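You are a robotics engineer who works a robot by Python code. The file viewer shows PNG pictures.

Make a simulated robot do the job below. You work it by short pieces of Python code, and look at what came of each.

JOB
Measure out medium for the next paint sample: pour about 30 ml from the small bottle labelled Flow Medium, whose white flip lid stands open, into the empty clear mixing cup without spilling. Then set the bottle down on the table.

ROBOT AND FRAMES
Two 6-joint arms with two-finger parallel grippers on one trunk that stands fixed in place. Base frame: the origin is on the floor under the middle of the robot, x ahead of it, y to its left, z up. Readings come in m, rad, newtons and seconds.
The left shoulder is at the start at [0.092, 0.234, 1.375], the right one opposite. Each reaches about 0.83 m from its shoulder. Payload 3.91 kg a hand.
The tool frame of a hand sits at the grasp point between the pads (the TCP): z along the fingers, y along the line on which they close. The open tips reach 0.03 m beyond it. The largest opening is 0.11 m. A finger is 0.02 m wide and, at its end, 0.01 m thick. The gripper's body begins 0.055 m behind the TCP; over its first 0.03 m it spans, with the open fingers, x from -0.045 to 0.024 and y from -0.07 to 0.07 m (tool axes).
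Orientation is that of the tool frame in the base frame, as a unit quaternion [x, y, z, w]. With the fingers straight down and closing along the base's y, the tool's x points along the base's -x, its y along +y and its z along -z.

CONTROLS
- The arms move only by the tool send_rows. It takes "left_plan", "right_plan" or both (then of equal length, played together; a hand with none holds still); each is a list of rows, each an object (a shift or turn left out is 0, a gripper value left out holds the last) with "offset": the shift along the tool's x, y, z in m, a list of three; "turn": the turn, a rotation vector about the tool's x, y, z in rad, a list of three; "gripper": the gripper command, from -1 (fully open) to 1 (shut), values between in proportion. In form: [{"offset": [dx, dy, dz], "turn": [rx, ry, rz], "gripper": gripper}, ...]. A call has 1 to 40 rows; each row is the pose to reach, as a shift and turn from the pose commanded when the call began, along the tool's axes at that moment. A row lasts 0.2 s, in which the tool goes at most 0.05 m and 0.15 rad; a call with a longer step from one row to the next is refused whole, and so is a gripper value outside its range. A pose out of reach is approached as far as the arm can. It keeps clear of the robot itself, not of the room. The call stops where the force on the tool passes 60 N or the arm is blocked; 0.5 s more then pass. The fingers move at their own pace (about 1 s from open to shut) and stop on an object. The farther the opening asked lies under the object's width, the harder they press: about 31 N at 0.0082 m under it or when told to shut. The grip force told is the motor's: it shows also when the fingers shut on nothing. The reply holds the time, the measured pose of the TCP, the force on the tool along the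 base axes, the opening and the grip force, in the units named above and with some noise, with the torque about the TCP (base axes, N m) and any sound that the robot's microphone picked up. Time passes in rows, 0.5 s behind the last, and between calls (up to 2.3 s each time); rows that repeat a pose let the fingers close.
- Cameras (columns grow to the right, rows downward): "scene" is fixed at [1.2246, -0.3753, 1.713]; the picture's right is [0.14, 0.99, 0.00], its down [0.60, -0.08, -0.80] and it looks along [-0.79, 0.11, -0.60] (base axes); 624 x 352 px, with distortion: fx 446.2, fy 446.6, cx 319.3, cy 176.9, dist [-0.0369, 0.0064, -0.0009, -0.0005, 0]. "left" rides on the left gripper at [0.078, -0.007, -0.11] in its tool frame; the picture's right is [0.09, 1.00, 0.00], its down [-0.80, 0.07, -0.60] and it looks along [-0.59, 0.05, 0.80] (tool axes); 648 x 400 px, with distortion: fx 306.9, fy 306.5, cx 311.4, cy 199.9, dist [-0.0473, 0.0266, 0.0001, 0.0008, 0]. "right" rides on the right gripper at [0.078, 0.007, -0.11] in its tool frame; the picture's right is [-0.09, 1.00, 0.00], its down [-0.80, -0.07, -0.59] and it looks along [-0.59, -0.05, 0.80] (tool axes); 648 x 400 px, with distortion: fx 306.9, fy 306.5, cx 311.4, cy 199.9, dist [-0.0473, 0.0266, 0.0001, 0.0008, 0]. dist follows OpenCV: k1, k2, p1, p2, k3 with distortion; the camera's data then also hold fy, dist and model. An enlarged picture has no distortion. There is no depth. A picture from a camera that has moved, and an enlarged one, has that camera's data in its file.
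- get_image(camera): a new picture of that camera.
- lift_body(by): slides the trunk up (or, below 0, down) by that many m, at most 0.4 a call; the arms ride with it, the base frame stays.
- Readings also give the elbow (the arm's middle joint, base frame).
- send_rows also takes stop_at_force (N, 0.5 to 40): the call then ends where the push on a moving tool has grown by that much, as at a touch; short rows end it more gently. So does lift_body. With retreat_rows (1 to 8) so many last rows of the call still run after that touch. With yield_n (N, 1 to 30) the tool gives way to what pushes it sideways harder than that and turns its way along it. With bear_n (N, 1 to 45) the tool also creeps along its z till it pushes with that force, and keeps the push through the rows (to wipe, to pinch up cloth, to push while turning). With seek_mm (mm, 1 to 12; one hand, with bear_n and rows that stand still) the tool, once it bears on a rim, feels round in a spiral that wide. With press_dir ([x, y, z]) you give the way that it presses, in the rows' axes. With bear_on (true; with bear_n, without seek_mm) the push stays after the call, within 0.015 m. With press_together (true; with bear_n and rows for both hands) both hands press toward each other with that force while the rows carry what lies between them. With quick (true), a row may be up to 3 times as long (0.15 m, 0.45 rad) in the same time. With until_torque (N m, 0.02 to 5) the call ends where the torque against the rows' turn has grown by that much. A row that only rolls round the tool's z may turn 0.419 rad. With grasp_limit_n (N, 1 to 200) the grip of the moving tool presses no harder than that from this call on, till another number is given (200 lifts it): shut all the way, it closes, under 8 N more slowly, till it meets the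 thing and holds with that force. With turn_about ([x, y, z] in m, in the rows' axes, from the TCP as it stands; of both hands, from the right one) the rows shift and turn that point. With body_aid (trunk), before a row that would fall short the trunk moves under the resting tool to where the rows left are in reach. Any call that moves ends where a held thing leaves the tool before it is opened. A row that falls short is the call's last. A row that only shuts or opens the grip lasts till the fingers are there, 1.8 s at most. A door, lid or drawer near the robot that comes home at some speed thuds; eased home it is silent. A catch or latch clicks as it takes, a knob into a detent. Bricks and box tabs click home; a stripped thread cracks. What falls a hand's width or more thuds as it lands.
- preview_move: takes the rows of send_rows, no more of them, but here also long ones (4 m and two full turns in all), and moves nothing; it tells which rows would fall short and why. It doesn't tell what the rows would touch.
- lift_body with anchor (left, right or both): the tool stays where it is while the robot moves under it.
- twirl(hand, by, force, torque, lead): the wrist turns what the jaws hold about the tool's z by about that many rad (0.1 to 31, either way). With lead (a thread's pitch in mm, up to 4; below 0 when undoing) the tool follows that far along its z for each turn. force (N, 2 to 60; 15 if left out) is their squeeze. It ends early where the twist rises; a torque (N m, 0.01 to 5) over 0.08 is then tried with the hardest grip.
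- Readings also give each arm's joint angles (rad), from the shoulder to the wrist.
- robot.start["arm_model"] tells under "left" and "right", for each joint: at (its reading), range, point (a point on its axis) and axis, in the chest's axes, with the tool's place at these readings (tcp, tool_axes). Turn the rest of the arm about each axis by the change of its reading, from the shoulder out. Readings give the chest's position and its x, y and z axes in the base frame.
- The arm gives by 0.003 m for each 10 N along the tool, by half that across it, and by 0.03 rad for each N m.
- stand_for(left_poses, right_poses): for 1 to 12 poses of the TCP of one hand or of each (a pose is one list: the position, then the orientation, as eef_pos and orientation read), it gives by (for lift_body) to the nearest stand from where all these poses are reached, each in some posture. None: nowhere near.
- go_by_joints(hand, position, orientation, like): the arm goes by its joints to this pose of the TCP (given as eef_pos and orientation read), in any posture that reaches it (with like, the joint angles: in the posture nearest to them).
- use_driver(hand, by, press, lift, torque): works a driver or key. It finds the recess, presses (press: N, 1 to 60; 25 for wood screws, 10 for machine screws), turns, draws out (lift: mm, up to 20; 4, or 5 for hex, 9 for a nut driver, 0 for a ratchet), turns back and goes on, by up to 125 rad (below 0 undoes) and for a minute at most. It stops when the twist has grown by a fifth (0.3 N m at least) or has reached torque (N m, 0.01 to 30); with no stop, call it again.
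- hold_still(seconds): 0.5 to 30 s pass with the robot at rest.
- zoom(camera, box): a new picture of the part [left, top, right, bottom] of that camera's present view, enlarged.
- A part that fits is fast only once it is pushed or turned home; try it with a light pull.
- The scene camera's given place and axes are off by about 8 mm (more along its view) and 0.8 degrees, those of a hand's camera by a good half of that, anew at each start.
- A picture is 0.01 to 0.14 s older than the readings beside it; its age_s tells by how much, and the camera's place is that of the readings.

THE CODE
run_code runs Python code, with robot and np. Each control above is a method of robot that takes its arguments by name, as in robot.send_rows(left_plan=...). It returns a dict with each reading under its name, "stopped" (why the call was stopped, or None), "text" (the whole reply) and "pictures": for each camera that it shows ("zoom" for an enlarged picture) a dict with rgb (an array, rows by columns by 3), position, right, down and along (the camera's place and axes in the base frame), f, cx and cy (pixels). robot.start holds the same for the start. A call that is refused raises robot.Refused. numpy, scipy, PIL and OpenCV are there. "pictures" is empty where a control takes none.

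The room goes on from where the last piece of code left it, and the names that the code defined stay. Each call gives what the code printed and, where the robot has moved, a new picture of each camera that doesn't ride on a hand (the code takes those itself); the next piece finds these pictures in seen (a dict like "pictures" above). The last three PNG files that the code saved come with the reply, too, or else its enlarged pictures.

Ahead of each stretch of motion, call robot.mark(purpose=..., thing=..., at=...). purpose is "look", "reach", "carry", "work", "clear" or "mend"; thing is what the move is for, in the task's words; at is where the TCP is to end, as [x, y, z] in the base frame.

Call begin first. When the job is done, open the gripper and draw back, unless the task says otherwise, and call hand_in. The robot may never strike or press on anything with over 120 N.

Request:
begin()

```text
The code runs in /workdir/runs/start0.
t: 0.0
left_eef_pos: [0.6403, 0.2347, 0.9844]
left_orientation: [0.001, 1.0, 0.002, -0.001]
left_force: [0.9, -0.5, -0.5]
left_moment: [0.03, 0.0, -0.01]
left_grip_width: 0.1101
left_gripper_force: 0.1
left_joint angles: [0.771, 0.157, 0.0, 1.009, 0.185, -1.759, 0.103]
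left_elbow: [0.3481, 0.2636, 1.1362]
right_eef_pos: [0.3419, -0.3654, 1.232]
right_orientation: [-0.001, 1.0, 0.0, 0.0]
right_force: [0.3, 0.0, 0.0]
right_moment: [0.0, -0.03, 0.01]
right_grip_width: 0.1102
right_gripper_force: 0.2
right_joint angles: [-0.297, 2.412, 0.0, 2.325, 2.054, -0.791, 0.607]
right_elbow: [0.1507, -0.4702, 1.6207]
trunk travel left (down, up): [-0.865, 0.075]
chest position: [0.004, -0.0007, 1.3739]
chest axes: [[1.0, 0.0, -0.0038], [0.0, 1.0, 0.0009], [0.0038, -0.0009, 1.0]]
at 0 s; pictures: scene
```

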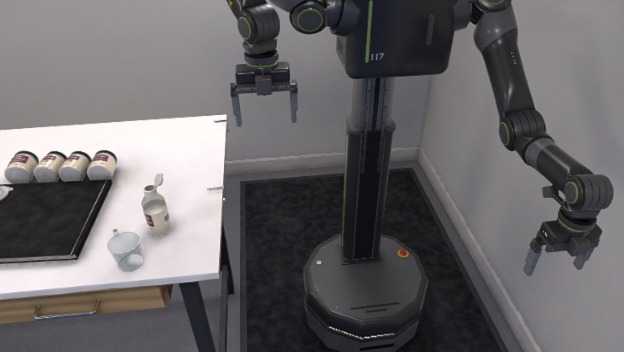

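```python
from PIL import Image
import json
def save(p,name): Image.fromarray(np.asarray(p['rgb']).astype(np.uint8)).save(name)
print(robot.start.keys())
print({k:v for k,v in robot.start['pictures']['scene'].items() if k!='rgb'})
z=robot.zoom(camera='scene',box=[85,160,205,280]); zs1=z['pictures']['zoom']; save(zs1,'z1.png'); print({k:v for k,v in zs1.items() if k!='rgb'}, zs1['rgb'].shape)
r=robot.get_image(camera='right'); r0=r['pictures']['right']; save(r0,'r0.png'); print({k:v for k,v in r0.items() if k!='rgb'})
z=robot.zoom(camera='scene',box=[0,90,260,330]); save(z['pictures']['zoom'],'z2.png')
print(robot.start['arm_model'])
```

```text
dict_keys(['stopped', 'text', 't', 'left_eef_pos', 'left_orientation', 'left_force', 'left_moment', 'left_grip_width', 'left_gripper_force', 'left_joint angles', 'left_elbow', 'right_eef_pos', 'right_orientation', 'right_force', 'right_moment', 'right_grip_width', 'right_gripper_force', 'right_joint angles', 'right_elbow', 'trunk travel left (down, up)', 'chest position', 'chest axes', 'pictures', 'arm_model'])
{'position': array([ 1.2246, -0.3753,  1.713 ]), 'right': array([0.1378, 0.9905, 0.    ]), 'down': array([ 0.5985, -0.0833, -0.7968]), 'along': array([-0.7892,  0.1098, -0.6043]), 'f': 446.2, 'cx': 319.3, 'cy': 176.9, 'fy': 446.6, 'dist': array([-0.0369,  0.0064, -0.0009, -0.0005,  0.    ]), 'model': 'radial', 'age_s': 0.022}
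{'position': array([ 1.2246, -0.3753,  1.713 ]), 'right': array([0.1378, 0.9905, 0.    ]), 'down': array([ 0.5985, -0.0833, -0.7968]), 'along': array([-0.7892,  0.1098, -0.6043]), 'f': 1288.0, 'cx': 819.3, 'cy': 48.8, 'age_s': 0.022} (350, 624, 3)
{'position': array([ 0.2632, -0.3592,  1.3413]), 'right': array([0.0867, 0.9962, 0.0019]), 'down': array([ 0.8012, -0.0709,  0.5941]), 'along': array([ 0.592 , -0.05  , -0.8044]), 'f': 306.9, 'cx': 311.4, 'cy': 199.9, 'fy': 306.5, 'dist': array([-0.0473,  0.0266,  0.0001,  0.0008,  0.    ]), 'model': 'radial', 'age_s': 0.022}
{'left': {'at': [0.77144, 0.15673, 0.0, 1.0081, 0.18588, -1.75929, 0.10245], 'range': [[-1.15192, 2.96706], [-0.40143, 2.56563], [0.0, 0.0], [0.03491, 2.51327], [-2.86234, 2.86234], [-2.00713, 2.00713], [-3.00197, 3.00197]], 'point': [[0.0748, 0.1663, -0.0027], [0.0868, 0.2351, 0.002], [0.16, 0.2441, -0.0727], [0.345, 0.2616, -0.2336], [0.4397, 0.2557, -0.2349], [0.6322, 0.236, -0.1966], [0.6326, 0.236, -0.2516]], 'axis': [[0.0009, -0.9691, -0.2465], [0.7143, -0.1719, 0.6784], [0.0, 0.0, 0.0], [-0.0642, -0.9814, -0.181], [-0.9759, 0.0996, -0.194], [-0.1016, -0.9948, 0.0003], [-0.0067, 0.001, 1.0]], 'slides': [False, False, False, False, False, False, False], 'tcp': [0.6335, 0.2358, -0.3866], 'tool_axes': [[-1.0, -0.0006, -0.0067], [-0.0006, 1.0, -0.001], [0.0067, -0.001, -1.0]]}, 'right': {'at': [-0.29758, 2.41239, 0.0, 2.3246, 2.0539, -0.79063, 0.60807], 'range': [[-1.15192, 2.96706], [-0.40143, 2.56563], [0.0, 0.0], [0.03491, 2.51327], [-2.86234, 2.86234], [-2.00713, 2.00713], [-3.00197, 3.00197]], 'point': [[0.0748, -0.1637, -0.0024], [0.0697, -0.2335, -0.0016], [0.0866, -0.304, 0.0743], [0.1451, -0.47, 0.2459], [0.2151, -0.4431, 0.1878], [0.331, -0.3629, 0.0498], [0.3314, -0.3629, -0.0052]], 'axis': [[-0.001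, -0.9687, 0.2483], [-0.9572, 0.0728, 0.2803], [0.0, 0.0, 0.0], [0.2409, 0.7373, 0.6311], [0.5879, 0.4066, -0.6993], [0.572, -0.8203, 0.004], [0.0069, -0.0001, -1.0]], 'slides': [False, False, False, False, False, False, False], 'tcp': [0.3323, -0.3629, -0.1402], 'tool_axes': [[-1.0, -0.0008, -0.0069], [-0.0008, 1.0, -0.0001], [0.0069, -0.0001, -1.0]]}}
at 0 s; pictures: z1.png, r0.png, z2.png
```

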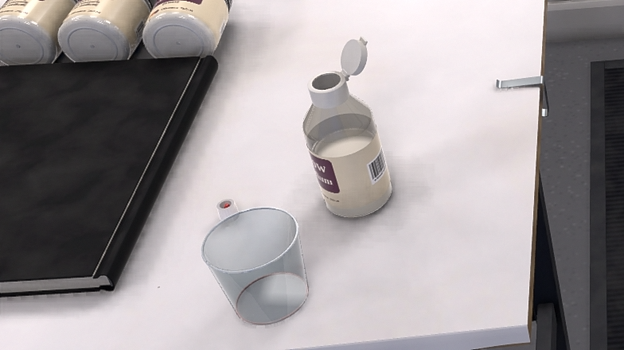

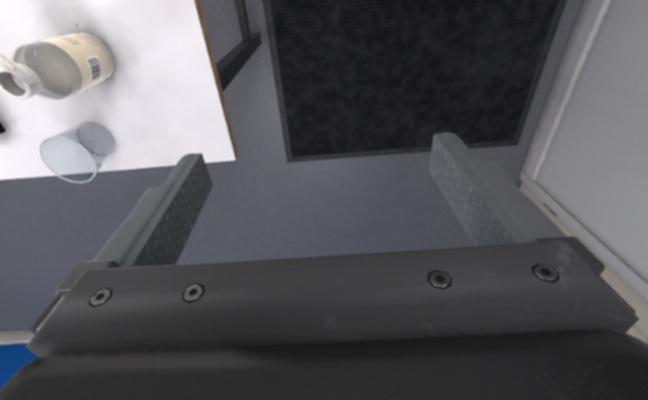

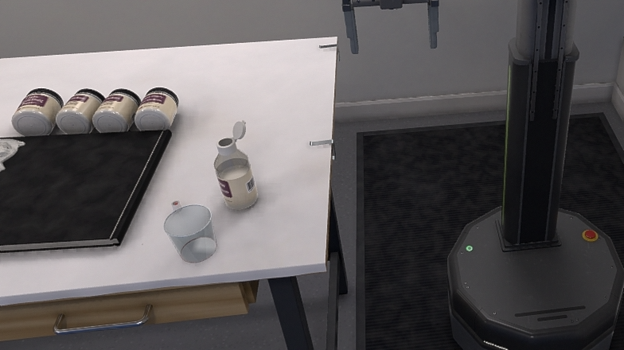

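```python
def zz(cam,box,name):
    z=robot.zoom(camera=cam,box=box)['pictures']['zoom']; save(z,name); print(name,{k:v for k,v in z.items() if k!='rgb'}, z['rgb'].shape); return z
sb=zz('scene',[100,170,221,238],'sb.png')
sc=zz('scene',[75,220,179,278],'sc.png')
rb=zz('right',[0,10,180,121],'rb.png')
```

```text
sb.png {'position': array([ 1.2246, -0.3753,  1.713 ]), 'right': array([0.1378, 0.9905, 0.    ]), 'down': array([ 0.5985, -0.0833, -0.7968]), 'along': array([-0.7892,  0.1098, -0.6043]), 'f': 2266.9, 'cx': 1124.1, 'cy': 35.6, 'age_s': 0.022} (350, 624, 3)
sc.png {'position': array([ 1.2246, -0.3753,  1.713 ]), 'right': array([0.1378, 0.9905, 0.    ]), 'down': array([ 0.5985, -0.0833, -0.7968]), 'along': array([-0.7892,  0.1098, -0.6043]), 'f': 2616.7, 'cx': 1449.8, 'cy': -252.0, 'age_s': 0.022} (350, 624, 3)
rb.png {'position': array([ 0.2632, -0.3592,  1.3413]), 'right': array([0.0867, 0.9962, 0.0019]), 'down': array([ 0.8012, -0.0709,  0.5941]), 'along': array([ 0.592 , -0.05  , -0.8044]), 'f': 1065.3, 'cx': 1107.0, 'cy': 675.0, 'age_s': 0.022} (398, 648, 3)
at 0 s; pictures: sb.png, sc.png, rb.png
```

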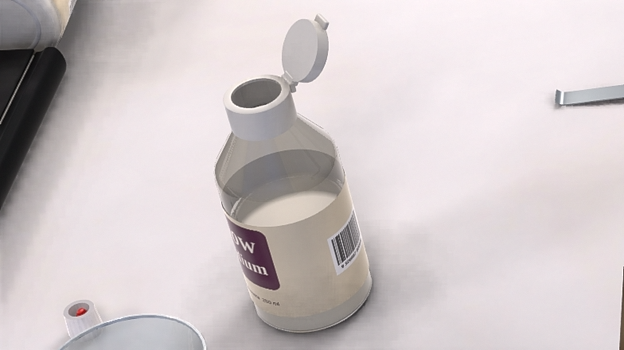

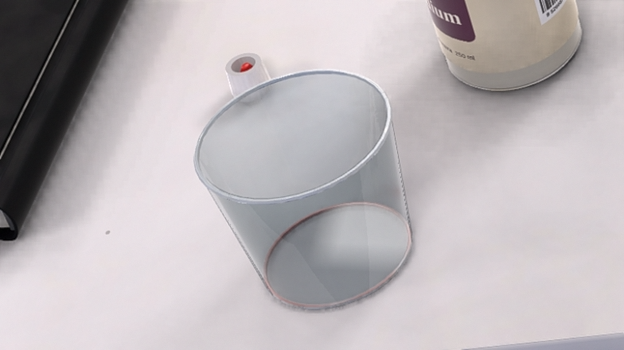

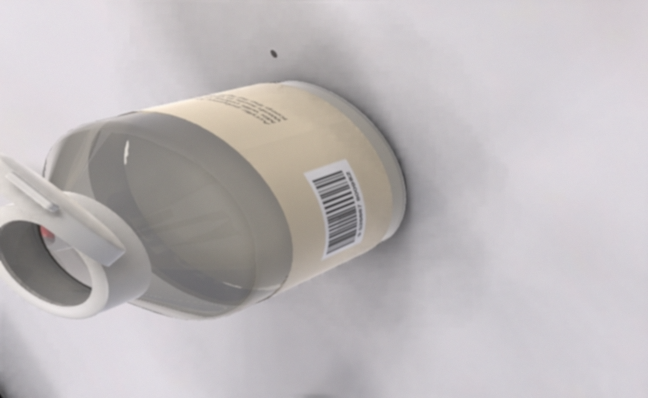

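```python
rc=zz('right',[20,110,150,190],'rc.png')
l0=robot.get_image(camera='left')['pictures']['left']; save(l0,'l0.png')
```

```text
rc.png {'position': array([ 0.2632, -0.3592,  1.3413]), 'right': array([0.0867, 0.9962, 0.0019]), 'down': array([ 0.8012, -0.0709,  0.5941]), 'along': array([ 0.592 , -0.05  , -0.8044]), 'f': 1474.4, 'cx': 1433.1, 'cy': 444.1, 'age_s': 0.022} (398, 648, 3)
at 0 s; pictures: rc.png, l0.png
```

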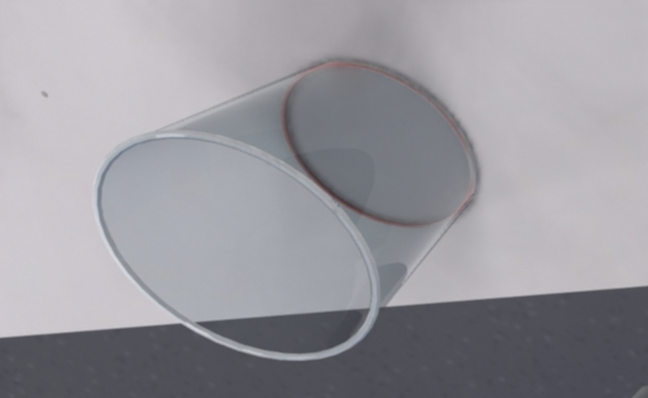

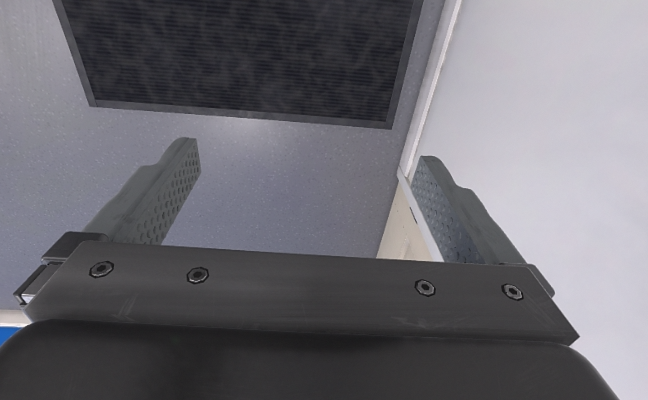

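```python
import cv2
from scipy.spatial.transform import Rotation as Rot
from scipy.optimize import least_squares
def ray(p,u,v):
    if 'dist' in p:
        K=np.array([[p['f'],0,p['cx']],[0,p.get('fy',p['f']),p['cy']],[0,0,1]])
        x,y=cv2.undistortPoints(np.array([[[u,v]]],float),K,np.array(p['dist'],float))[0,0]
    else:
        x=(u-p['cx'])/p['f']; y=(v-p['cy'])/p['f']
    d=x*np.array(p['right'])+y*np.array(p['down'])+np.array(p['along'])
    return np.array(p['position']),d/np.linalg.norm(d)
def proj(p,P):
    P=np.atleast_2d(P)-np.array(p['position'])
    x=P@np.array(p['right']);y=P@np.array(p['down']);z=P@np.array(p['along'])
    x=x/z;y=y/z
    if 'dist' in p:
        k1,k2,p1,p2,k3=p['dist']; r2=x*x+y*y; s=1+k1*r2+k2*r2**2+k3*r2**3
        x,y=x*s+2*p1*x*y+p2*(r2+2*x*x), y*s+p1*(r2+2*y*y)+2*p2*x*y
    return np.stack([p['f']*x+p['cx'],p.get('fy',p['f'])*y+p['cy']],1)
def tri(*obs):
    A=np.zeros((3,3));b=np.zeros(3);rs=[]
    for p,u,v in obs:
        o,d=ray(p,u,v);M=np.eye(3)-np.outer(d,d);A+=M;b+=M@o;rs.append((o,M))
    X=np.linalg.solve(A,b)
    return X,[round(float(np.linalg.norm(M@(X-o))),4) for o,M in rs]
def onz(p,u,v,z):
    o,d=ray(p,u,v);return o+d*(z-o[2])/d[2]
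np.set_printoptions(precision=4,suppress=True)
s0=robot.start['pictures']['scene']
print('cup rim',tri((sc,293,135),(rc,237,245)))
print('cup base',tri((sc,338,256),(rc,379,144)))
print('mouth',tri((sb,256,93),(rb,46,263)))
print('spot',tri((sc,108,232),(rc,44,94)))
print('table corner',tri((s0,219,273),(r0,235,160)))
print('red',tri((sc,246,67),(rb,47,234)))
print('lid tab',tri((sb,322,21),(rb,35,192)))
```

```text
cup rim (array([ 0.4389, -0.7242,  0.9651]), [0.0035, 0.0035])
cup base (array([ 0.4397, -0.7237,  0.8956]), [0.0039, 0.0039])
mouth (array([ 0.3219, -0.6699,  1.0285]), [0.0032, 0.0032])
spot (array([ 0.4135, -0.8209,  0.896 ]), [0.0036, 0.0036])
table corner (array([ 0.4985, -0.5098,  0.8955]), [0.0041, 0.0041])
red (array([ 0.3342, -0.7798,  0.9088]), [0.0035, 0.0035])
lid tab (array([ 0.3006, -0.6369,  1.0528]), [0.0031, 0.0031])
at 0 s; pictures: none, as the robot has not moved
```

```python
gr=zz('scene',[190,45,340,130],'gr.png')
gl=zz('scene',[480,175,624,285],'gl.png')
rf=zz('right',[120,100,520,346],'rf.png')
```

```text
gr.png {'position': array([ 1.2246, -0.3753,  1.713 ]), 'right': array([0.1378, 0.9905, 0.    ]), 'down': array([ 0.5985, -0.0833, -0.7968]), 'along': array([-0.7892,  0.1098, -0.6043]), 'f': 1824.9, 'cx': 535.2, 'cy': 541.7, 'age_s': 0.022} (350, 624, 3)
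gl.png {'position': array([ 1.2246, -0.3753,  1.713 ]), 'right': array([0.1378, 0.9905, 0.    ]), 'down': array([ 0.5985, -0.0833, -0.7968]), 'along': array([-0.7892,  0.1098, -0.6043]), 'f': 1392.9, 'cx': -401.3, 'cy': 5.6, 'age_s': 0.022} (350, 624, 3)
rf.png {'position': array([ 0.2632, -0.3592,  1.3413]), 'right': array([0.0867, 0.9962, 0.0019]), 'down': array([ 0.8012, -0.0709,  0.5941]), 'along': array([ 0.592 , -0.05  , -0.8044]), 'f': 486.0, 'cx': 310.4, 'cy': 161.3, 'age_s': 0.022} (398, 648, 3)
at 0 s; pictures: gr.png, gl.png, rf.png
```

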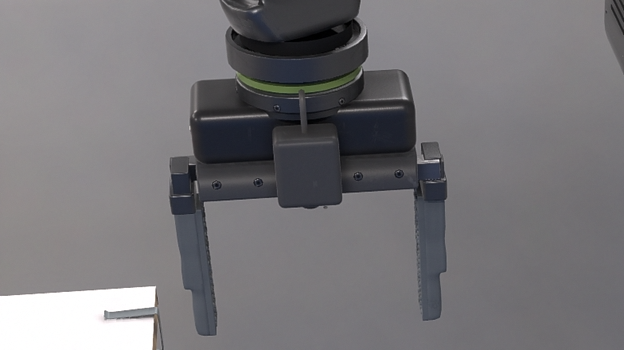

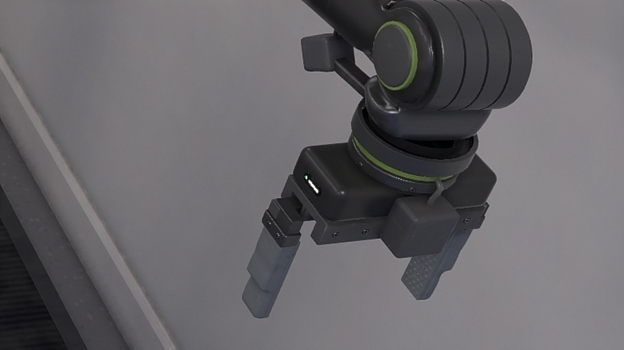

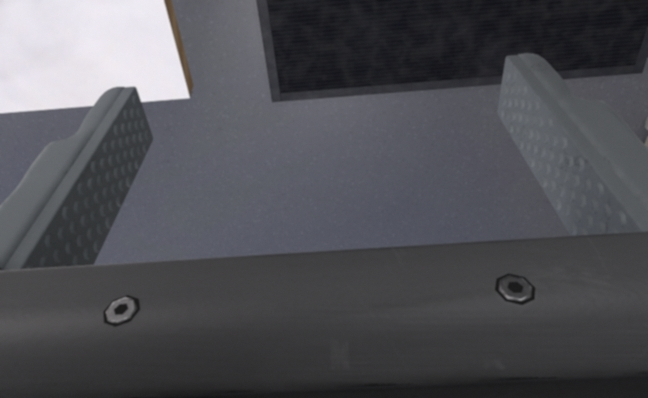

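```python
st=robot.start
def pose(r,h='right'): return np.array(r[h+'_eef_pos']),Rot.from_quat(r[h+'_orientation']).as_matrix()
def overlay(p,pts,name,scale=2,crop=None,col=(255,0,0),lines=None):
    im=cv2.resize(np.asarray(p['rgb']).astype(np.uint8),None,fx=scale,fy=scale,interpolation=cv2.INTER_CUBIC)
    if pts is not None:
        for u,v in proj(p,pts): cv2.circle(im,(int(round((u+.5)*scale-.5)),int(round((v+.5)*scale-.5))),2,col,-1)
    for L in (lines or []):
        q=(proj(p,L)+.5)*scale-.5
        cv2.polylines(im,[np.round(q*16).astype(np.int32)],False,col,1,cv2.LINE_AA,4)
    if crop: im=im[crop[1]*scale:crop[3]*scale,crop[0]*scale:crop[2]*scale]
    Image.fromarray(im).save(name); return im
tips=np.array([[sx*0.01,sy*y,0.03] for sx in(-1,1) for sy in(-1,1) for y in (0.055,0.065)])
P,R=pose(st); overlay(gr,P+tips@R.T,'a.png'); overlay(rf,P+tips@R.T,'b.png')
print(np.c_[tips,proj(gr,P+tips@R.T),proj(rf,P+tips@R.T)])
P,R=pose(st,'left'); overlay(gl,P+np.r_[tips,[[0.078,-0.007,-0.11]]]@R.T,'c.png')
print(np.c_[tips,proj(gl,P+tips@R.T)])
```

```text
[[ -0.01    -0.055    0.03   232.0087 337.0066 155.3081 140.2416]
 [ -0.01    -0.065    0.03   213.4404 338.332  127.0007 142.4005]
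 [ -0.01     0.055    0.03   433.5428 322.6209 478.492  115.5926]
 [ -0.01     0.065    0.03   451.6206 321.3305 508.9894 113.2666]
 [  0.01    -0.055    0.03   231.6938 318.5514 137.9962  88.6818]
 [  0.01    -0.065    0.03   213.4161 319.8356 107.6022  91.173 ]
 [  0.01     0.055    0.03   430.1155 304.6096 485.9996  60.158 ]
 [  0.01     0.065    0.03   447.9179 303.3588 518.9342  57.4585]]
[[ -0.01    -0.055    0.03   272.5588 312.8221]
 [ -0.01    -0.065    0.03   259.092  314.3789]
 [ -0.01     0.055    0.03   418.7831 295.9177]
 [ -0.01     0.065    0.03   431.9049 294.4007]
 [  0.01    -0.055    0.03   257.9869 291.0094]
 [  0.01    -0.065    0.03   244.7195 292.518 ]
 [  0.01     0.055    0.03   402.0763 274.6252]
 [  0.01     0.065    0.03   415.0093 273.1546]]
at 0 s; pictures: a.png, b.png, c.png
```

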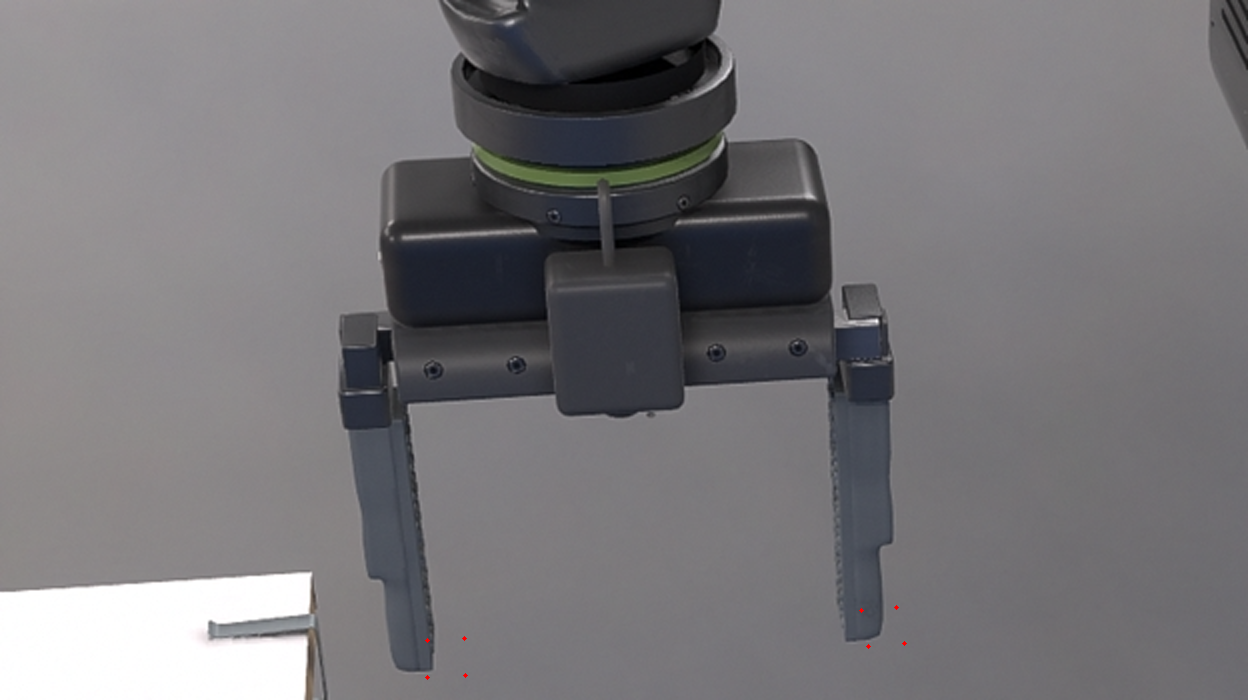

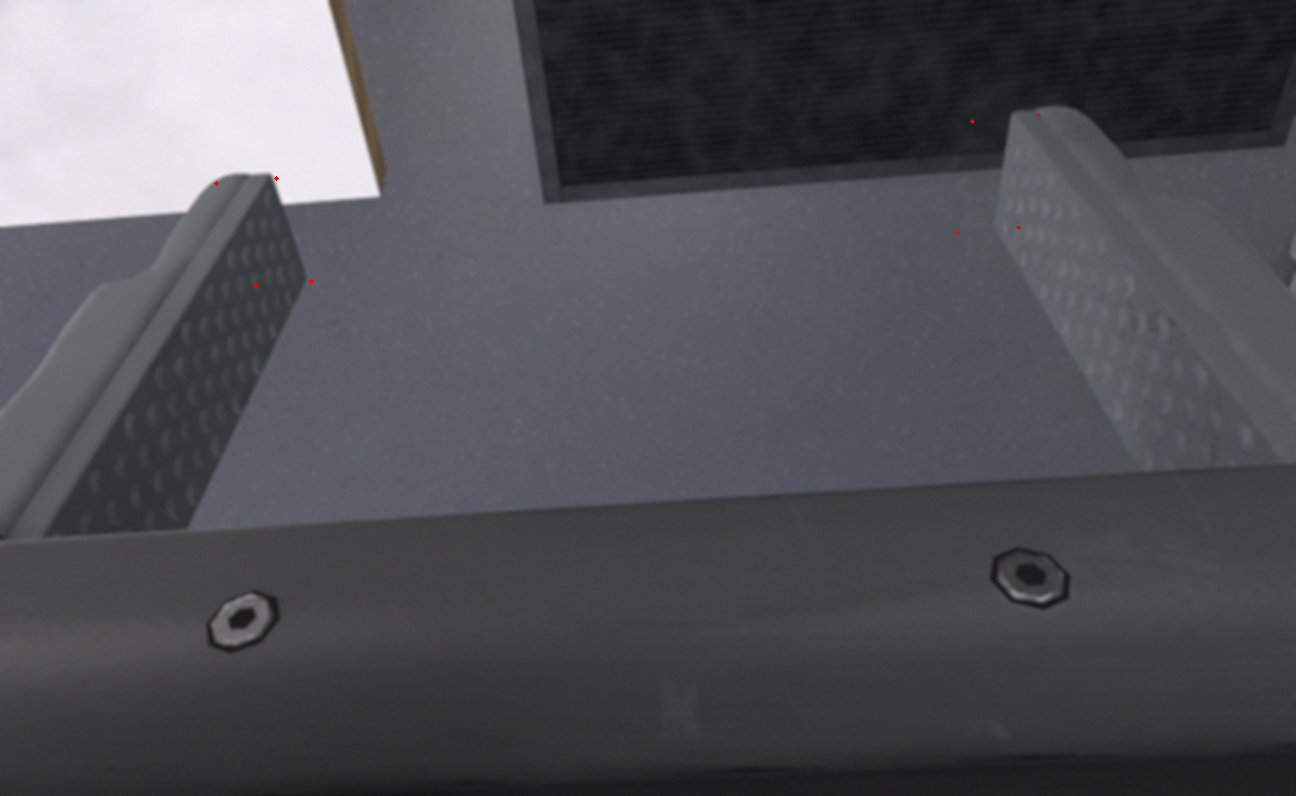

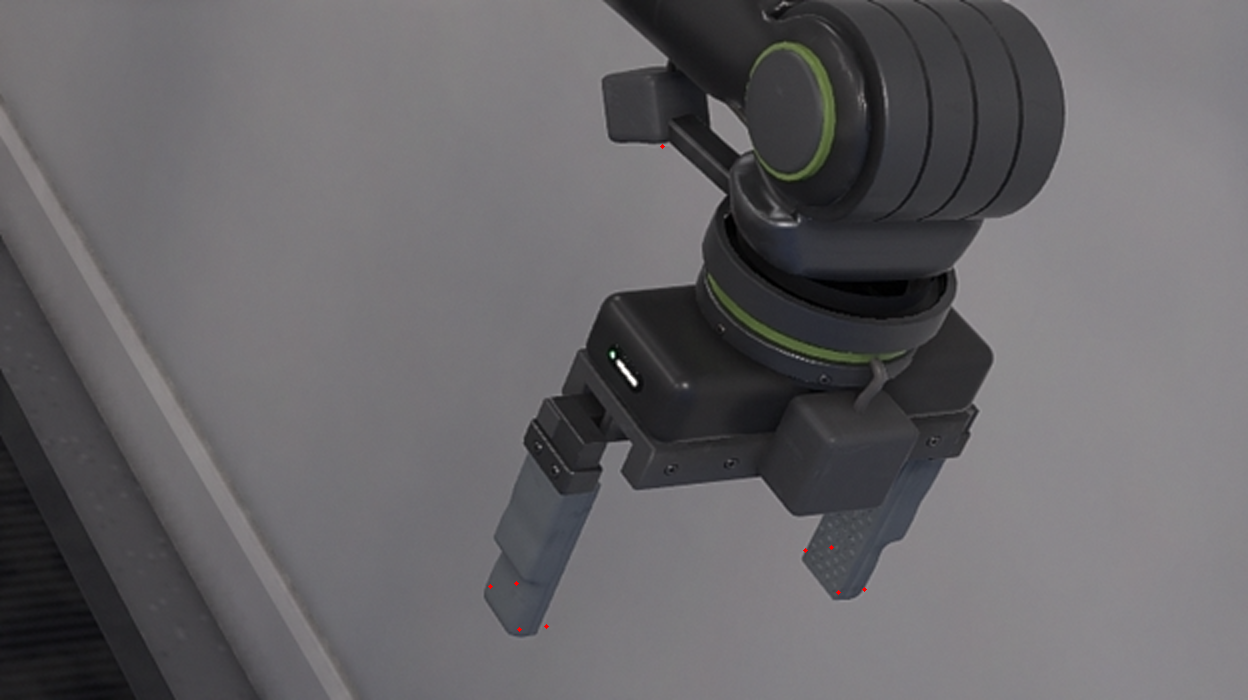

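```python
Pr0,Rr0=pose(st); Pl0,Rl0=pose(st,'left')
def corr(p,d):
    # d: 3 shift + 3 rot, in the camera's own axes
    q=dict(p); A=np.stack([p['right'],p['down'],p['along']],1)
    q['position']=np.array(p['position'])+A@d[:3]
    B=A@Rot.from_rotvec(d[3:]).as_matrix()
    q['right'],q['down'],q['along']=B.T; return q
h=lambda u,v:((u+.5)/2-.5,(v+.5)/2-.5)
fing=[ # pic, cam, pose, (sx,sy), uv
 (gr,'s',(Pr0,Rr0),(-1,-1),h(432,670)),(gr,'s',(Pr0,Rr0),(-1,1),h(846,641)),
 (gl,'s',(Pl0,Rl0),(-1,-1),h(537,634)),(gl,'s',(Pl0,Rl0),(-1,1),h(833,599)),(gl,'s',(Pl0,Rl0),(1,1),h(802,559)),
 (rf,'r',(Pr0,Rr0),(1,-1),h(271,174)),(rf,'r',(Pr0,Rr0),(-1,-1),h(306,277)),(rf,'r',(Pr0,Rr0),(1,1),h(1012,112)),(rf,'r',(Pr0,Rr0),(-1,1),h(995,223))]
common=[('cup rim',False,[(sc,'s',293,135),(rc,'r',237,245)],2.),('cup base',False,[(sc,'s',338,256),(rc,'r',379,144)],2.),
 ('mouth',False,[(sb,'s',256,93),(rb,'r',46,263)],1.),('spot',True,[(sc,'s',108,232),(rc,'r',44,94)],.5),
 ('corner',True,[(s0,'s',219,273),(r0,'r',235,160)],2.),('red',False,[(sc,'s',246,67),(rb,'r',47,234)],3.)]
def BA():
    X0=np.concatenate([tri(*[(p,u,v) for p,c,u,v in o])[0] for n,t,o,w in common])
    def res(x):
        d={'s':x[:6],'r':x[6:12]}; w,tz,fw,zt=x[12:16]; X=x[16:].reshape(-1,3); r=[]
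        r+=list(d['s']/np.array([.005,.005,.009,.008,.008,.008])); r+=list(d['r']/np.array([.003,.003,.005,.005,.005,.005]))
        r+=[(w-.055)/.001,(tz-.03)/.001,(fw-.01)/.001]
        for p,c,(P,R),(sx,sy),uv in fing:
            q=corr(p,d[c]); r+=list((proj(q,P+R@np.array([sx*fw,sy*w,tz]))[0]-uv)/p['f']/(0.001 if c=='s' else 0.003))
        for (n,t,o,ww),Xi in zip(common,X):
            for p,c,u,v in o: r+=list((proj(corr(p,d[c]),Xi)[0]-(u,v))/p['f']/(ww*(0.0008 if c=='s' else 0.002)))
            if t: r.append((Xi[2]-zt)/0.0005)
        return np.array(r)
    s=least_squares(res,np.r_[np.zeros(12),.055,.03,.01,.895,X0],x_scale=0.003)
    C=np.linalg.inv(s.jac.T@s.jac); sd=np.sqrt(np.diag(C))
    print('cost',s.cost,'\n',s.x[:6],s.x[6:12],s.x[12:16],sd[12:16])
    for i,c in enumerate(common): print(c[0],s.x[16+3*i:19+3*i],sd[16+3*i:19+3*i])
    return s.x
x=BA(); dS=x[:6]; dR=x[6:12]; ZT=x[15]
```

```text
cost 3.543222547686391 
 [ 0.0013 -0.0005  0.0103  0.0001  0.0049 -0.0017] [-0.0021  0.0003  0.0071  0.0001 -0.0021  0.0011] [0.0558 0.0297 0.0095 0.9002] [0.0004 0.001  0.0002 0.0024]
cup rim [ 0.4383 -0.7149  0.9681] [0.0019 0.0021 0.0026]
cup base [ 0.4393 -0.7145  0.8998] [0.0021 0.0023 0.0031]
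mouth [ 0.3242 -0.6602  1.0319] [0.0013 0.0016 0.0018]
spot [ 0.4136 -0.8097  0.9003] [0.0017 0.0023 0.0024]
corner [ 0.4978 -0.5048  0.9001] [0.002  0.0016 0.0024]
red [ 0.3363 -0.7684  0.9139] [0.0025 0.0033 0.0039]
at 0 s; pictures: none, as the robot has not moved
```

```python
def circ(c,r,n=90,R=np.eye(3)):
    t=np.linspace(0,2*np.pi,n+1); return np.array(c)+np.stack([r*np.cos(t),r*np.sin(t),0*t],1)@R.T
sb2=zz('scene',[100,178,204,236],'sb2.png')
overlay(sb2,None,'a.png',scale=3,crop=(180,0,440,350))
overlay(sc,None,'b.png',scale=3,crop=(170,40,440,330))
overlay(rb,None,'c.png',scale=2)
```

```text
sb2.png {'position': array([ 1.2246, -0.3753,  1.713 ]), 'right': array([0.1378, 0.9905, 0.    ]), 'down': array([ 0.5985, -0.0833, -0.7968]), 'along': array([-0.7892,  0.1098, -0.6043]), 'f': 2633.3, 'cx': 1305.8, 'cy': -4.5, 'age_s': 0.022} (350, 624, 3)
at 0 s; pictures: a.png, b.png, c.png
```

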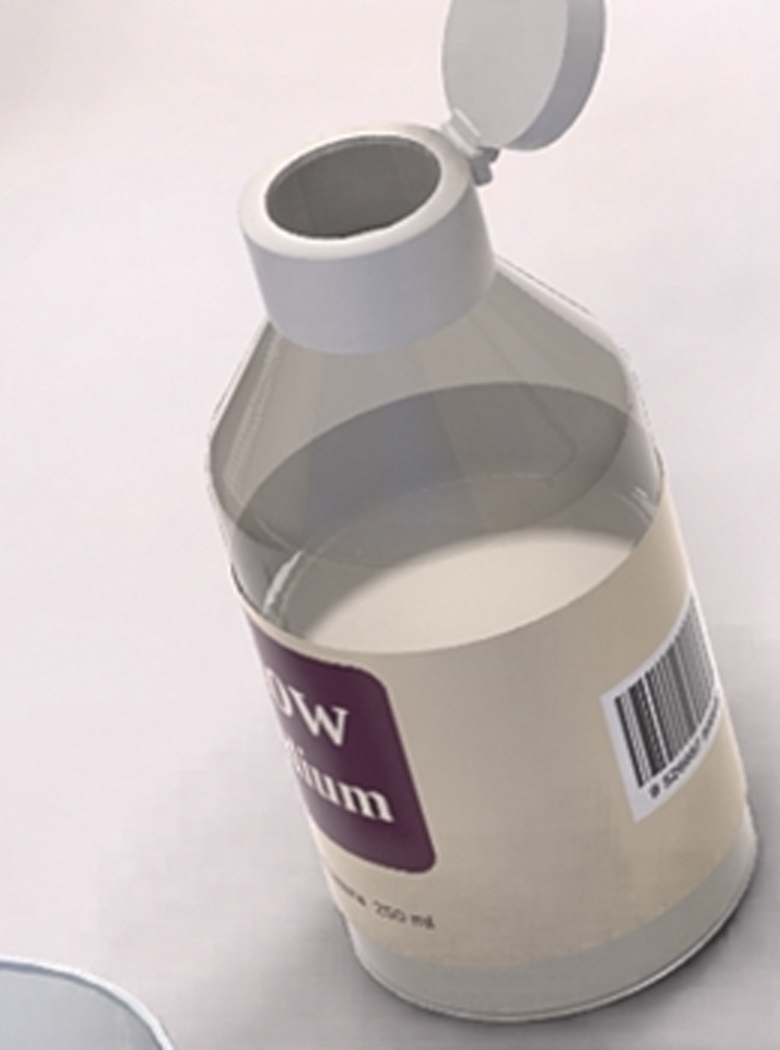

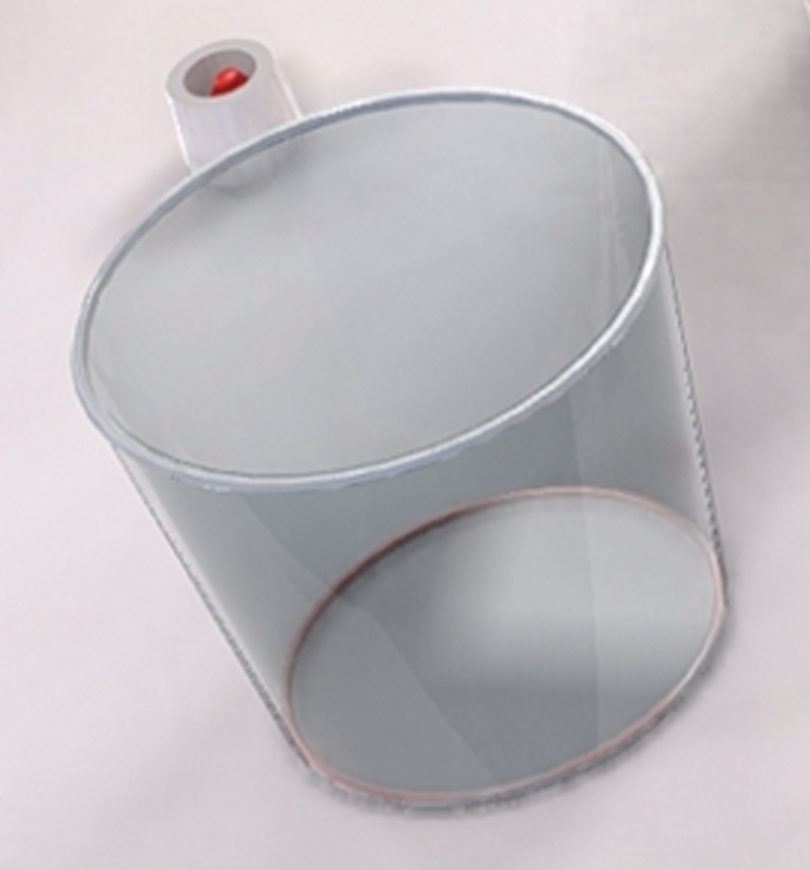

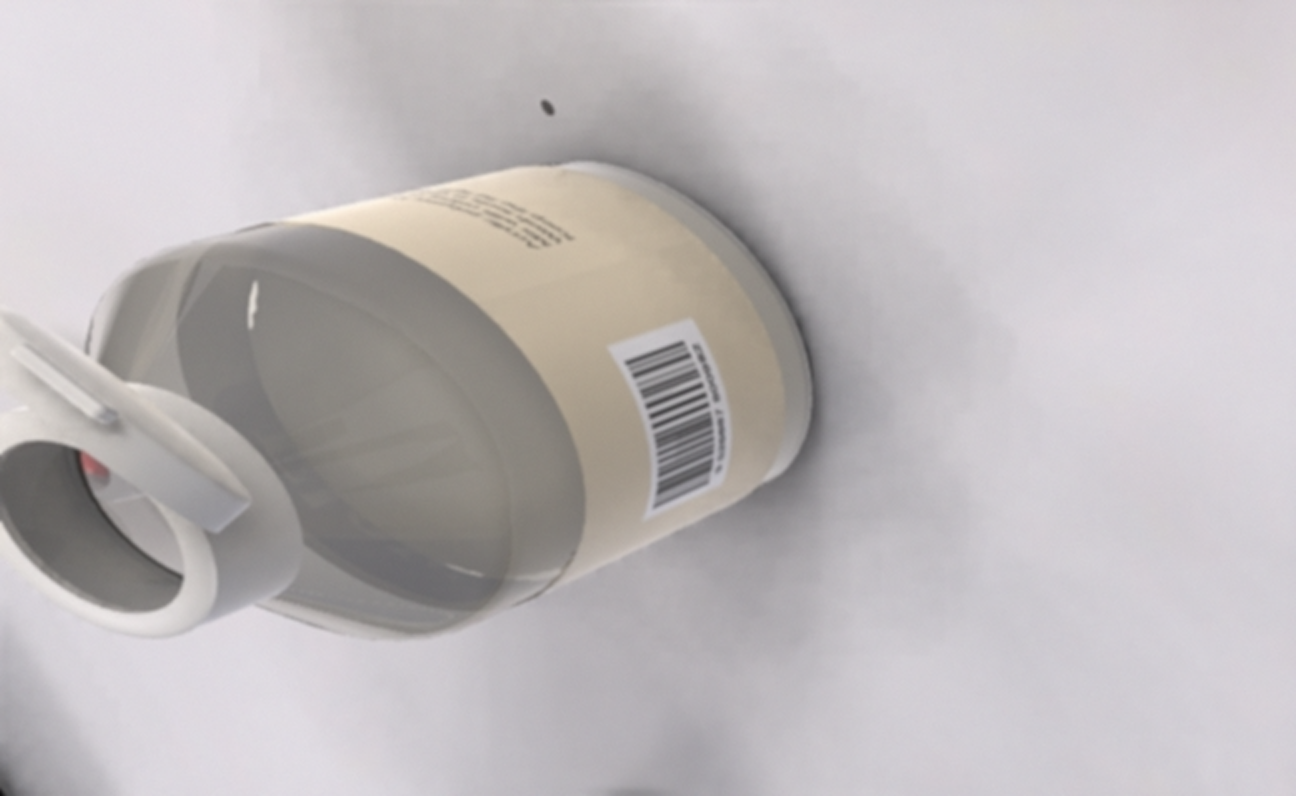

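```python
def un(pts,s,ox,oy): return [((u+.5)/s-.5+ox,(v+.5)/s-.5+oy) for u,v in pts]
SB=corr(sb2,dS); SC=corr(sc,dS); RB=corr(rb,dR); RC=corr(rc,dR)
def fitc(obs,x0,fix={}):
    free=[i for i in range(4) if i not in fix]
    def full(y):
        x=np.array(x0,float); x[free]=y
        for i,v in fix.items(): x[i]=v
        return x
    def res(y):
        x=full(y); r=[]
        for p,pts in obs:
            for u,v in pts: r.append(np.linalg.norm(onz(p,u,v,x[2])[:2]-x[:2])-x[3])
        return np.array(r)
    s=least_squares(res,np.array(x0,float)[free],x_scale=.01); return full(s.x),round(float(np.sqrt(np.mean(s.fun**2))),5)
A=lambda pts:(SB,un(pts,3,180,0)); B_=lambda pts:(SC,un(pts,3,170,40)); C_=lambda pts:(RB,un(pts,2,0,0))
m=fitc([A([(266,205),(300,155),(380,133),(440,165),(410,213),(325,239)]),C_([(50,441),(0,480),(50,575),(135,613),(184,570),(150,497)])],[.324,-.66,1.03,.012]);print('mouth',m)
lt=fitc([A([(235,590),(290,638),(380,652),(500,635),(600,583),(660,500),(510,381),(400,398),(300,447),(600,395)]),C_([(290,222),(400,255),(500,335),(565,430),(585,500),(570,565),(178,330)])],[.324,-.66,.98,.03]);print('labeltop',lt)
bx,by=lt[0][:2]
print('base',fitc([A([(380,990),(440,1016),(510,1022),(600,1005),(690,960),(745,900)]),C_([(590,160),(690,200),(770,285),(812,380),(800,450)])],[.324,-.66,.9,.03]))
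print('label bottom',fitc([A([(400,965),(480,975),(600,958),(700,903)]),C_([(620,185),(700,240),(765,330),(785,410)])],[.324,-.66,.91,.03],{0:bx,1:by}))
print('collar bottom',fitc([A([(280,332),(350,353),(430,332),(490,278)]),C_([(150,385),(240,435),(302,535),(280,590)])],[.324,-.66,1.01,.016]))
for rr in (.029,.030,.031): print('liquid',fitc([A([(310,620),(370,575),(450,542),(540,527),(620,537)])],[.324,-.66,.95,.03],{0:bx,1:by,3:rr}))
cr=fitc([B_([(78,365),(130,235),(300,122),(460,93),(600,125),(655,210),(610,335),(450,445),(270,484),(130,450)]),(RC,[(98,195),(175,134),(280,165),(360,245),(375,295),(300,357),(190,325),(125,262)])],[.44,-.715,.97,.04]);print('cup rim',cr)
cb=fitc([B_([(287,700),(330,600),(440,520),(570,490),(680,520),(720,600),(670,705),(560,775),(430,798),(320,770)]),(RC,[(285,115),(340,65),(420,90),(472,160),(420,225),(340,200)])],[.44,-.715,.9,.03]);print('cup base',cb)
print('hinge',tri((SB,*un([(470,143)],3,180,0)[0]),(RB,*h(125,420))), onz(SB,*un([(470,143)],3,180,0)[0],m[0][2]+0.001))
print('tab',tri((corr(sb,dS),322,19),(RB,*h(60,385))))
```

```text
mouth (array([ 0.3244, -0.66  ,  1.0325,  0.0113]), 0.00028)
labeltop (array([ 0.325 , -0.6603,  0.9737,  0.0292]), 0.00034)
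base (array([ 0.3253, -0.6605,  0.9028,  0.0289]), 0.00038)
label bottom (array([ 0.325 , -0.6603,  0.9101,  0.0277]), 0.00061)
collar bottom (array([ 0.3242, -0.6604,  1.0155,  0.0152]), 0.00018)
liquid (array([ 0.325 , -0.6603,  0.9462,  0.029 ]), 0.00022)
liquid (array([ 0.325 , -0.6603,  0.9452,  0.03  ]), 0.00012)
liquid (array([ 0.325 , -0.6603,  0.9443,  0.031 ]), 0.00015)
cup rim (array([ 0.4394, -0.7141,  0.9696,  0.0352]), 0.00046)
cup base (array([ 0.4399, -0.7136,  0.9014,  0.0277]), 0.00032)
hinge (array([ 0.3121, -0.6477,  1.0294]), [0.0007, 0.0007]) [ 0.3182 -0.6454  1.0335]
tab (array([ 0.3034, -0.6276,  1.0573]), [0.0001, 0.0001])
at 0 s; pictures: none, as the robot has not moved
```

```python
ZT=0.900
BOT=np.array([0.3248,-0.6603,ZT]); CUP=np.array([0.4395,-0.714,ZT])
prof_o=np.array([[0,.027],[.003,.029],[.086,.029],[.092,.0275],[.1155,.0135],[.1156,.0152],[.1325,.0152]])
overlay(SB,None,'a.png',scale=3,crop=(180,0,440,350),lines=[circ(BOT+[0,0,z],r) for z,r in prof_o])
prof_i=np.array([[0.002,.028],[.086,.028],[.092,.0265],[.117,.0113],[.1325,.0113]])
def vol_ret(th,head=0):
    z=np.linspace(.002,.1325,600); r=np.interp(z,*prof_i.T)
    # liquid where  z cos - x sin <= H cos - rm sin + head ; x toward pour side
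    d=(0.0113*np.sin(th)-(0.1325-z)*np.cos(th)-head)/np.sin(th); q=np.clip(d/r,-1,1)
    return np.trapezoid(r*r*(np.arccos(q)-q*np.sqrt(1-q*q)),z)*1e6
print([(a,round(vol_ret(np.radians(a)),1)) for a in (60,70,75,78,80,82,83,84,85,86,87,88,89,90,92)])
print('V0',np.pi*2.8**2*4.5)
am=st['arm_model']['right']
def fk(q,chest=None,all=False):
    cp,ca=chest or (np.array(st['chest position']),np.array(st['chest axes']).T)
    R=np.eye(3);t=np.zeros(3);pts=[]
    for i in range(7):
        a=np.array(am['axis'][i]);p=np.array(am['point'][i]);pts.append(cp+ca@(R@p+t))
        if np.linalg.norm(a)<.5: continue
        Ri=Rot.from_rotvec(a/np.linalg.norm(a)*(q[i]-am['at'][i])).as_matrix()
        t=R@(p-Ri@p)+t;R=R@Ri
    P=cp+ca@(R@np.array(am['tcp'])+t);Rt=ca@R@np.array(am['tool_axes']).T
    return (P,Rt,np.array(pts)) if all else (P,Rt)
q0=np.array(st['right_joint angles']);print(fk(q0),pose(st))
idx=[0,1,3,4,5,6]
def ik(P,R,q):
    def res(y):
        qq=np.zeros(7);qq[idx]=y;p,r=fk(qq);return np.r_[p-P,0.3*Rot.from_matrix(r@R.T).as_rotvec()]
    s=least_squares(res,q[idx]);qq=np.zeros(7);qq[idx]=s.x;return qq,np.linalg.norm(s.fun)
UP=np.array([0,0,1.])
def Rtool(yaw,pitch):
    y,p=np.radians(yaw),np.radians(pitch);hh=np.array([np.cos(y),np.sin(y),0])
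    z=np.cos(p)*hh-np.sin(p)*UP;x=np.sin(p)*hh+np.cos(p)*UP;return np.stack([x,np.cross(z,x),z],1)
YAW=-57;PH=15
Rg=Rtool(YAW,PH);Pg=BOT+[0,0,.052];Ppre=Pg-0.08*Rg[:,2]
q=q0.copy()
for s in np.linspace(0,1,11):
    P=Pr0+(Ppre-Pr0)*s;R=Rtool(-180+(YAW+180)*s,90+(PH-90)*s);q,e=ik(P,R,q);pts=fk(q,all=True)[2];print(round(s,1),q.round(2),round(e,4),pts[3].round(3),pts[5].round(3))
q,e=ik(Pg,Rg,q);print(q,e)
print(am['range'])
```

```text
[(60, np.float64(235.7)), (70, np.float64(206.6)), (75, np.float64(177.2)), (78, np.float64(154.5)), (80, np.float64(138.6)), (82, np.float64(122.5)), (83, np.float64(114.4)), (84, np.float64(106.4)), (85, np.float64(98.4)), (86, np.float64(90.5)), (87, np.float64(82.6)), (88, np.float64(74.9)), (89, np.float64(67.4)), (90, np.float64(60.0)), (92, np.float64(45.9))]
V0 110.83538881864789
(array([ 0.3357, -0.3634,  1.2322]), array([[-1.    , -0.0021,  0.0031],
       [-0.0021,  1.    ,  0.0011],
       [-0.0031,  0.0011, -1.    ]])) (array([ 0.3419, -0.3654,  1.232 ]), array([[-1.   , -0.002,  0.   ],
       [-0.002,  1.   ,  0.   ],
       [-0.   ,  0.   , -1.   ]]))
0.0 [-0.32  2.44  0.    2.3   2.09 -0.77  0.57] 0.0 [ 0.157 -0.463  1.624] [ 0.342 -0.365  1.422]
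0.1 [-0.48  2.5   0.    2.21  2.17 -0.78  0.23] 0.0 [ 0.19  -0.453  1.619] [ 0.36  -0.383  1.394]
0.2 [-0.65  2.59  0.    2.15  2.19 -0.76 -0.03] 0.0 [ 0.231 -0.432  1.613] [ 0.375 -0.391  1.364]
0.3 [-0.8   2.69  0.    2.1   2.12 -0.72 -0.18] 0.0 [ 0.273 -0.408  1.599] [ 0.382 -0.391  1.33 ]
0.4 [-0.95  2.79  0.    2.08  1.95 -0.68 -0.18] 0.0 [ 0.311 -0.386  1.575] [ 0.38  -0.386  1.293]
0.5 [-1.09  2.88  0.    2.09  1.65 -0.66 -0.04] 0.0 [ 0.342 -0.369  1.542] [ 0.368 -0.379  1.253]
0.6 [-1.24  2.95  0.    2.09  1.28 -0.72  0.2 ] 0.0 [ 0.368 -0.357  1.5  ] [ 0.344 -0.374  1.211]
0.7 [-1.42  3.    0.    2.08  0.96 -0.88  0.41] 0.0 [ 0.384 -0.353  1.446] [ 0.311 -0.376  1.166]
0.8 [-1.62  3.03  0.    2.03  0.74 -1.12  0.54] 0.0 [ 0.387 -0.36   1.384] [ 0.271 -0.387  1.12 ]
0.9 [-1.84  3.03  0.    1.92  0.57 -1.36  0.6 ] 0.0 [ 0.373 -0.374  1.32 ] [ 0.227 -0.408  1.071]
1.0 [-2.06  3.03  0.    1.74  0.45 -1.57  0.62] 0.0 [ 0.342 -0.391  1.259] [ 0.183 -0.442  1.022]
[-2.1113  2.9569  0.      1.4374  0.3867 -1.3304  0.5326] 4.3603192691673324e-13
[[-1.15192, 2.96706], [-0.40143, 2.56563], [0.0, 0.0], [0.03491, 2.51327], [-2.86234, 2.86234], [-2.00713, 2.00713], [-3.00197, 3.00197]]
at 0 s; pictures: a.png
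```

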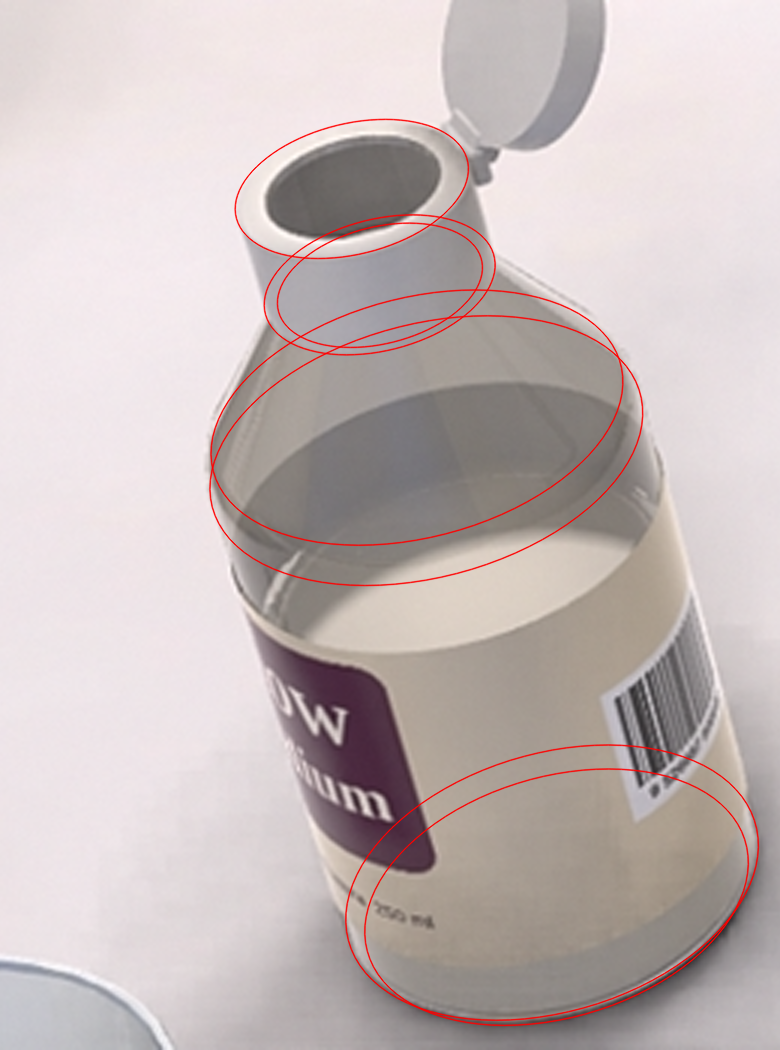

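```python
rng_=np.array(am['range']);rs=np.random.RandomState(0)
def margin(q): return float(np.min(np.minimum(q-rng_[:,0],rng_[:,1]-q)[idx]))
def allik(P,R,n=40):
    S=[]
    for k in range(n):
        q=rs.uniform(rng_[:,0],rng_[:,1]);q,e=ik(P,R,q);q=(q+np.pi)%(2*np.pi)-np.pi
        if e<1e-4 and margin(q)>-0.15 and not any(np.abs(q-s).max()<.02 for s in S):S.append(q)
    return S
HH=np.array([np.cos(np.radians(YAW)),np.sin(np.radians(YAW)),0])
Pp=CUP+[0,0,.097]-0.082*HH;Rp=Rtool(YAW,PH+88)
for dz in (0,-.1,-.2,-.3,-.4):
    print('dz',dz)
    for n,(P,R) in dict(pre=(Ppre,Rg),g=(Pg,Rg),pour=(Pp,Rp)).items():
        for q in allik(P-[0,0,dz],R): print('  ',n,q.round(2),round(margin(q),2),'elbow',(fk(q,all=True)[2][3]+[0,0,dz]).round(3))
pq=lambda P,R:list(map(float,np.r_[P,Rot.from_matrix(R).as_quat()]))
print(robot.stand_for(right_poses=[pq(Ppre,Rg),pq(Pg,Rg),pq(Pp,Rp)])['text'])
```

```text
dz 0
   pre [-0.56  0.65  0.    1.83 -0.86 -0.97 -1.34] 0.59 elbow [-0.086 -0.435  1.133]
   pre [-0.56  0.65  0.    1.83  2.28  0.97  1.8 ] 0.58 elbow [-0.086 -0.436  1.133]
   g [-0.41  0.73  0.    1.56  2.32  0.84  1.88] 0.54 elbow [-0.033 -0.463  1.128]
   g [-0.41  0.73  0.    1.56 -0.82 -0.84 -1.26] 0.74 elbow [-0.033 -0.463  1.128]
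   pour [ 0.28  1.05  0.    0.94  1.12 -1.7  -2.62] 0.31 elbow [ 0.169 -0.534  1.212]
   pour [ 0.28  1.05  0.    0.94 -2.02  1.7   0.52] 0.31 elbow [ 0.169 -0.534  1.212]
dz -0.1
   pre [-0.68  0.97  0.    2.14  2.55  1.24  1.8 ] 0.31 elbow [-0.082 -0.511  1.121]
   pre [-0.68  0.97  0.    2.14 -0.59 -1.24 -1.34] 0.38 elbow [-0.082 -0.51   1.121]
   g [-0.54  1.02  0.    1.87 -0.52 -1.07 -1.3 ] 0.61 elbow [-0.043 -0.525  1.114]
   g [-0.54  1.02  0.    1.87  2.62  1.07  1.84] 0.25 elbow [-0.043 -0.525  1.114]
   pour [ 0.27  1.22  0.    1.11 -1.85  1.84  0.65] 0.17 elbow [ 0.154 -0.56   1.165]
   pour [ 0.27  1.23  0.    1.11  1.3  -1.84 -2.49] 0.17 elbow [ 0.154 -0.561  1.165]
dz -0.2
   g [-1.2   2.1   0.    2.06 -0.12 -1.4  -0.29] -0.05 elbow [ 0.161 -0.553  1.281]
   g [-0.83  1.63  0.    2.08  2.91  1.31  2.29] -0.05 elbow [ 0.031 -0.581  1.204]
   g [-0.83  1.63  0.    2.08 -0.23 -1.31 -0.85] 0.32 elbow [ 0.031 -0.581  1.204]
   pour [-1.07  2.36  0.    1.07  2.88 -1.23 -2.9 ] -0.02 elbow [ 0.231 -0.507  1.32 ]
   pour [ 0.35  1.37  0.    1.16  1.42 -1.99 -2.42] 0.02 elbow [ 0.156 -0.573  1.119]
   pour [ 0.35  1.37  0.    1.16 -1.72  1.99  0.72] 0.02 elbow [ 0.156 -0.573  1.119]
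   pour [-1.08  2.36  0.    1.07 -0.26  1.23  0.24] 0.08 elbow [ 0.231 -0.507  1.32 ]
dz -0.3
   pour [-0.78  2.3   0.    1.02 -0.46  1.48  0.36] 0.26 elbow [ 0.195 -0.508  1.251]
   pour [-0.78  2.3   0.    1.02  2.68 -1.48 -2.78] 0.19 elbow [ 0.195 -0.508  1.251]
dz -0.4
   pour [-0.68  2.36  0.    0.8  -0.47  1.76  0.33] 0.2 elbow [ 0.197 -0.493  1.172]
   pour [-0.68  2.36  0.    0.8   2.67 -1.76 -2.81] 0.19 elbow [ 0.197 -0.493  1.172]
by: -0.1
at 0 s; pictures: scene
```

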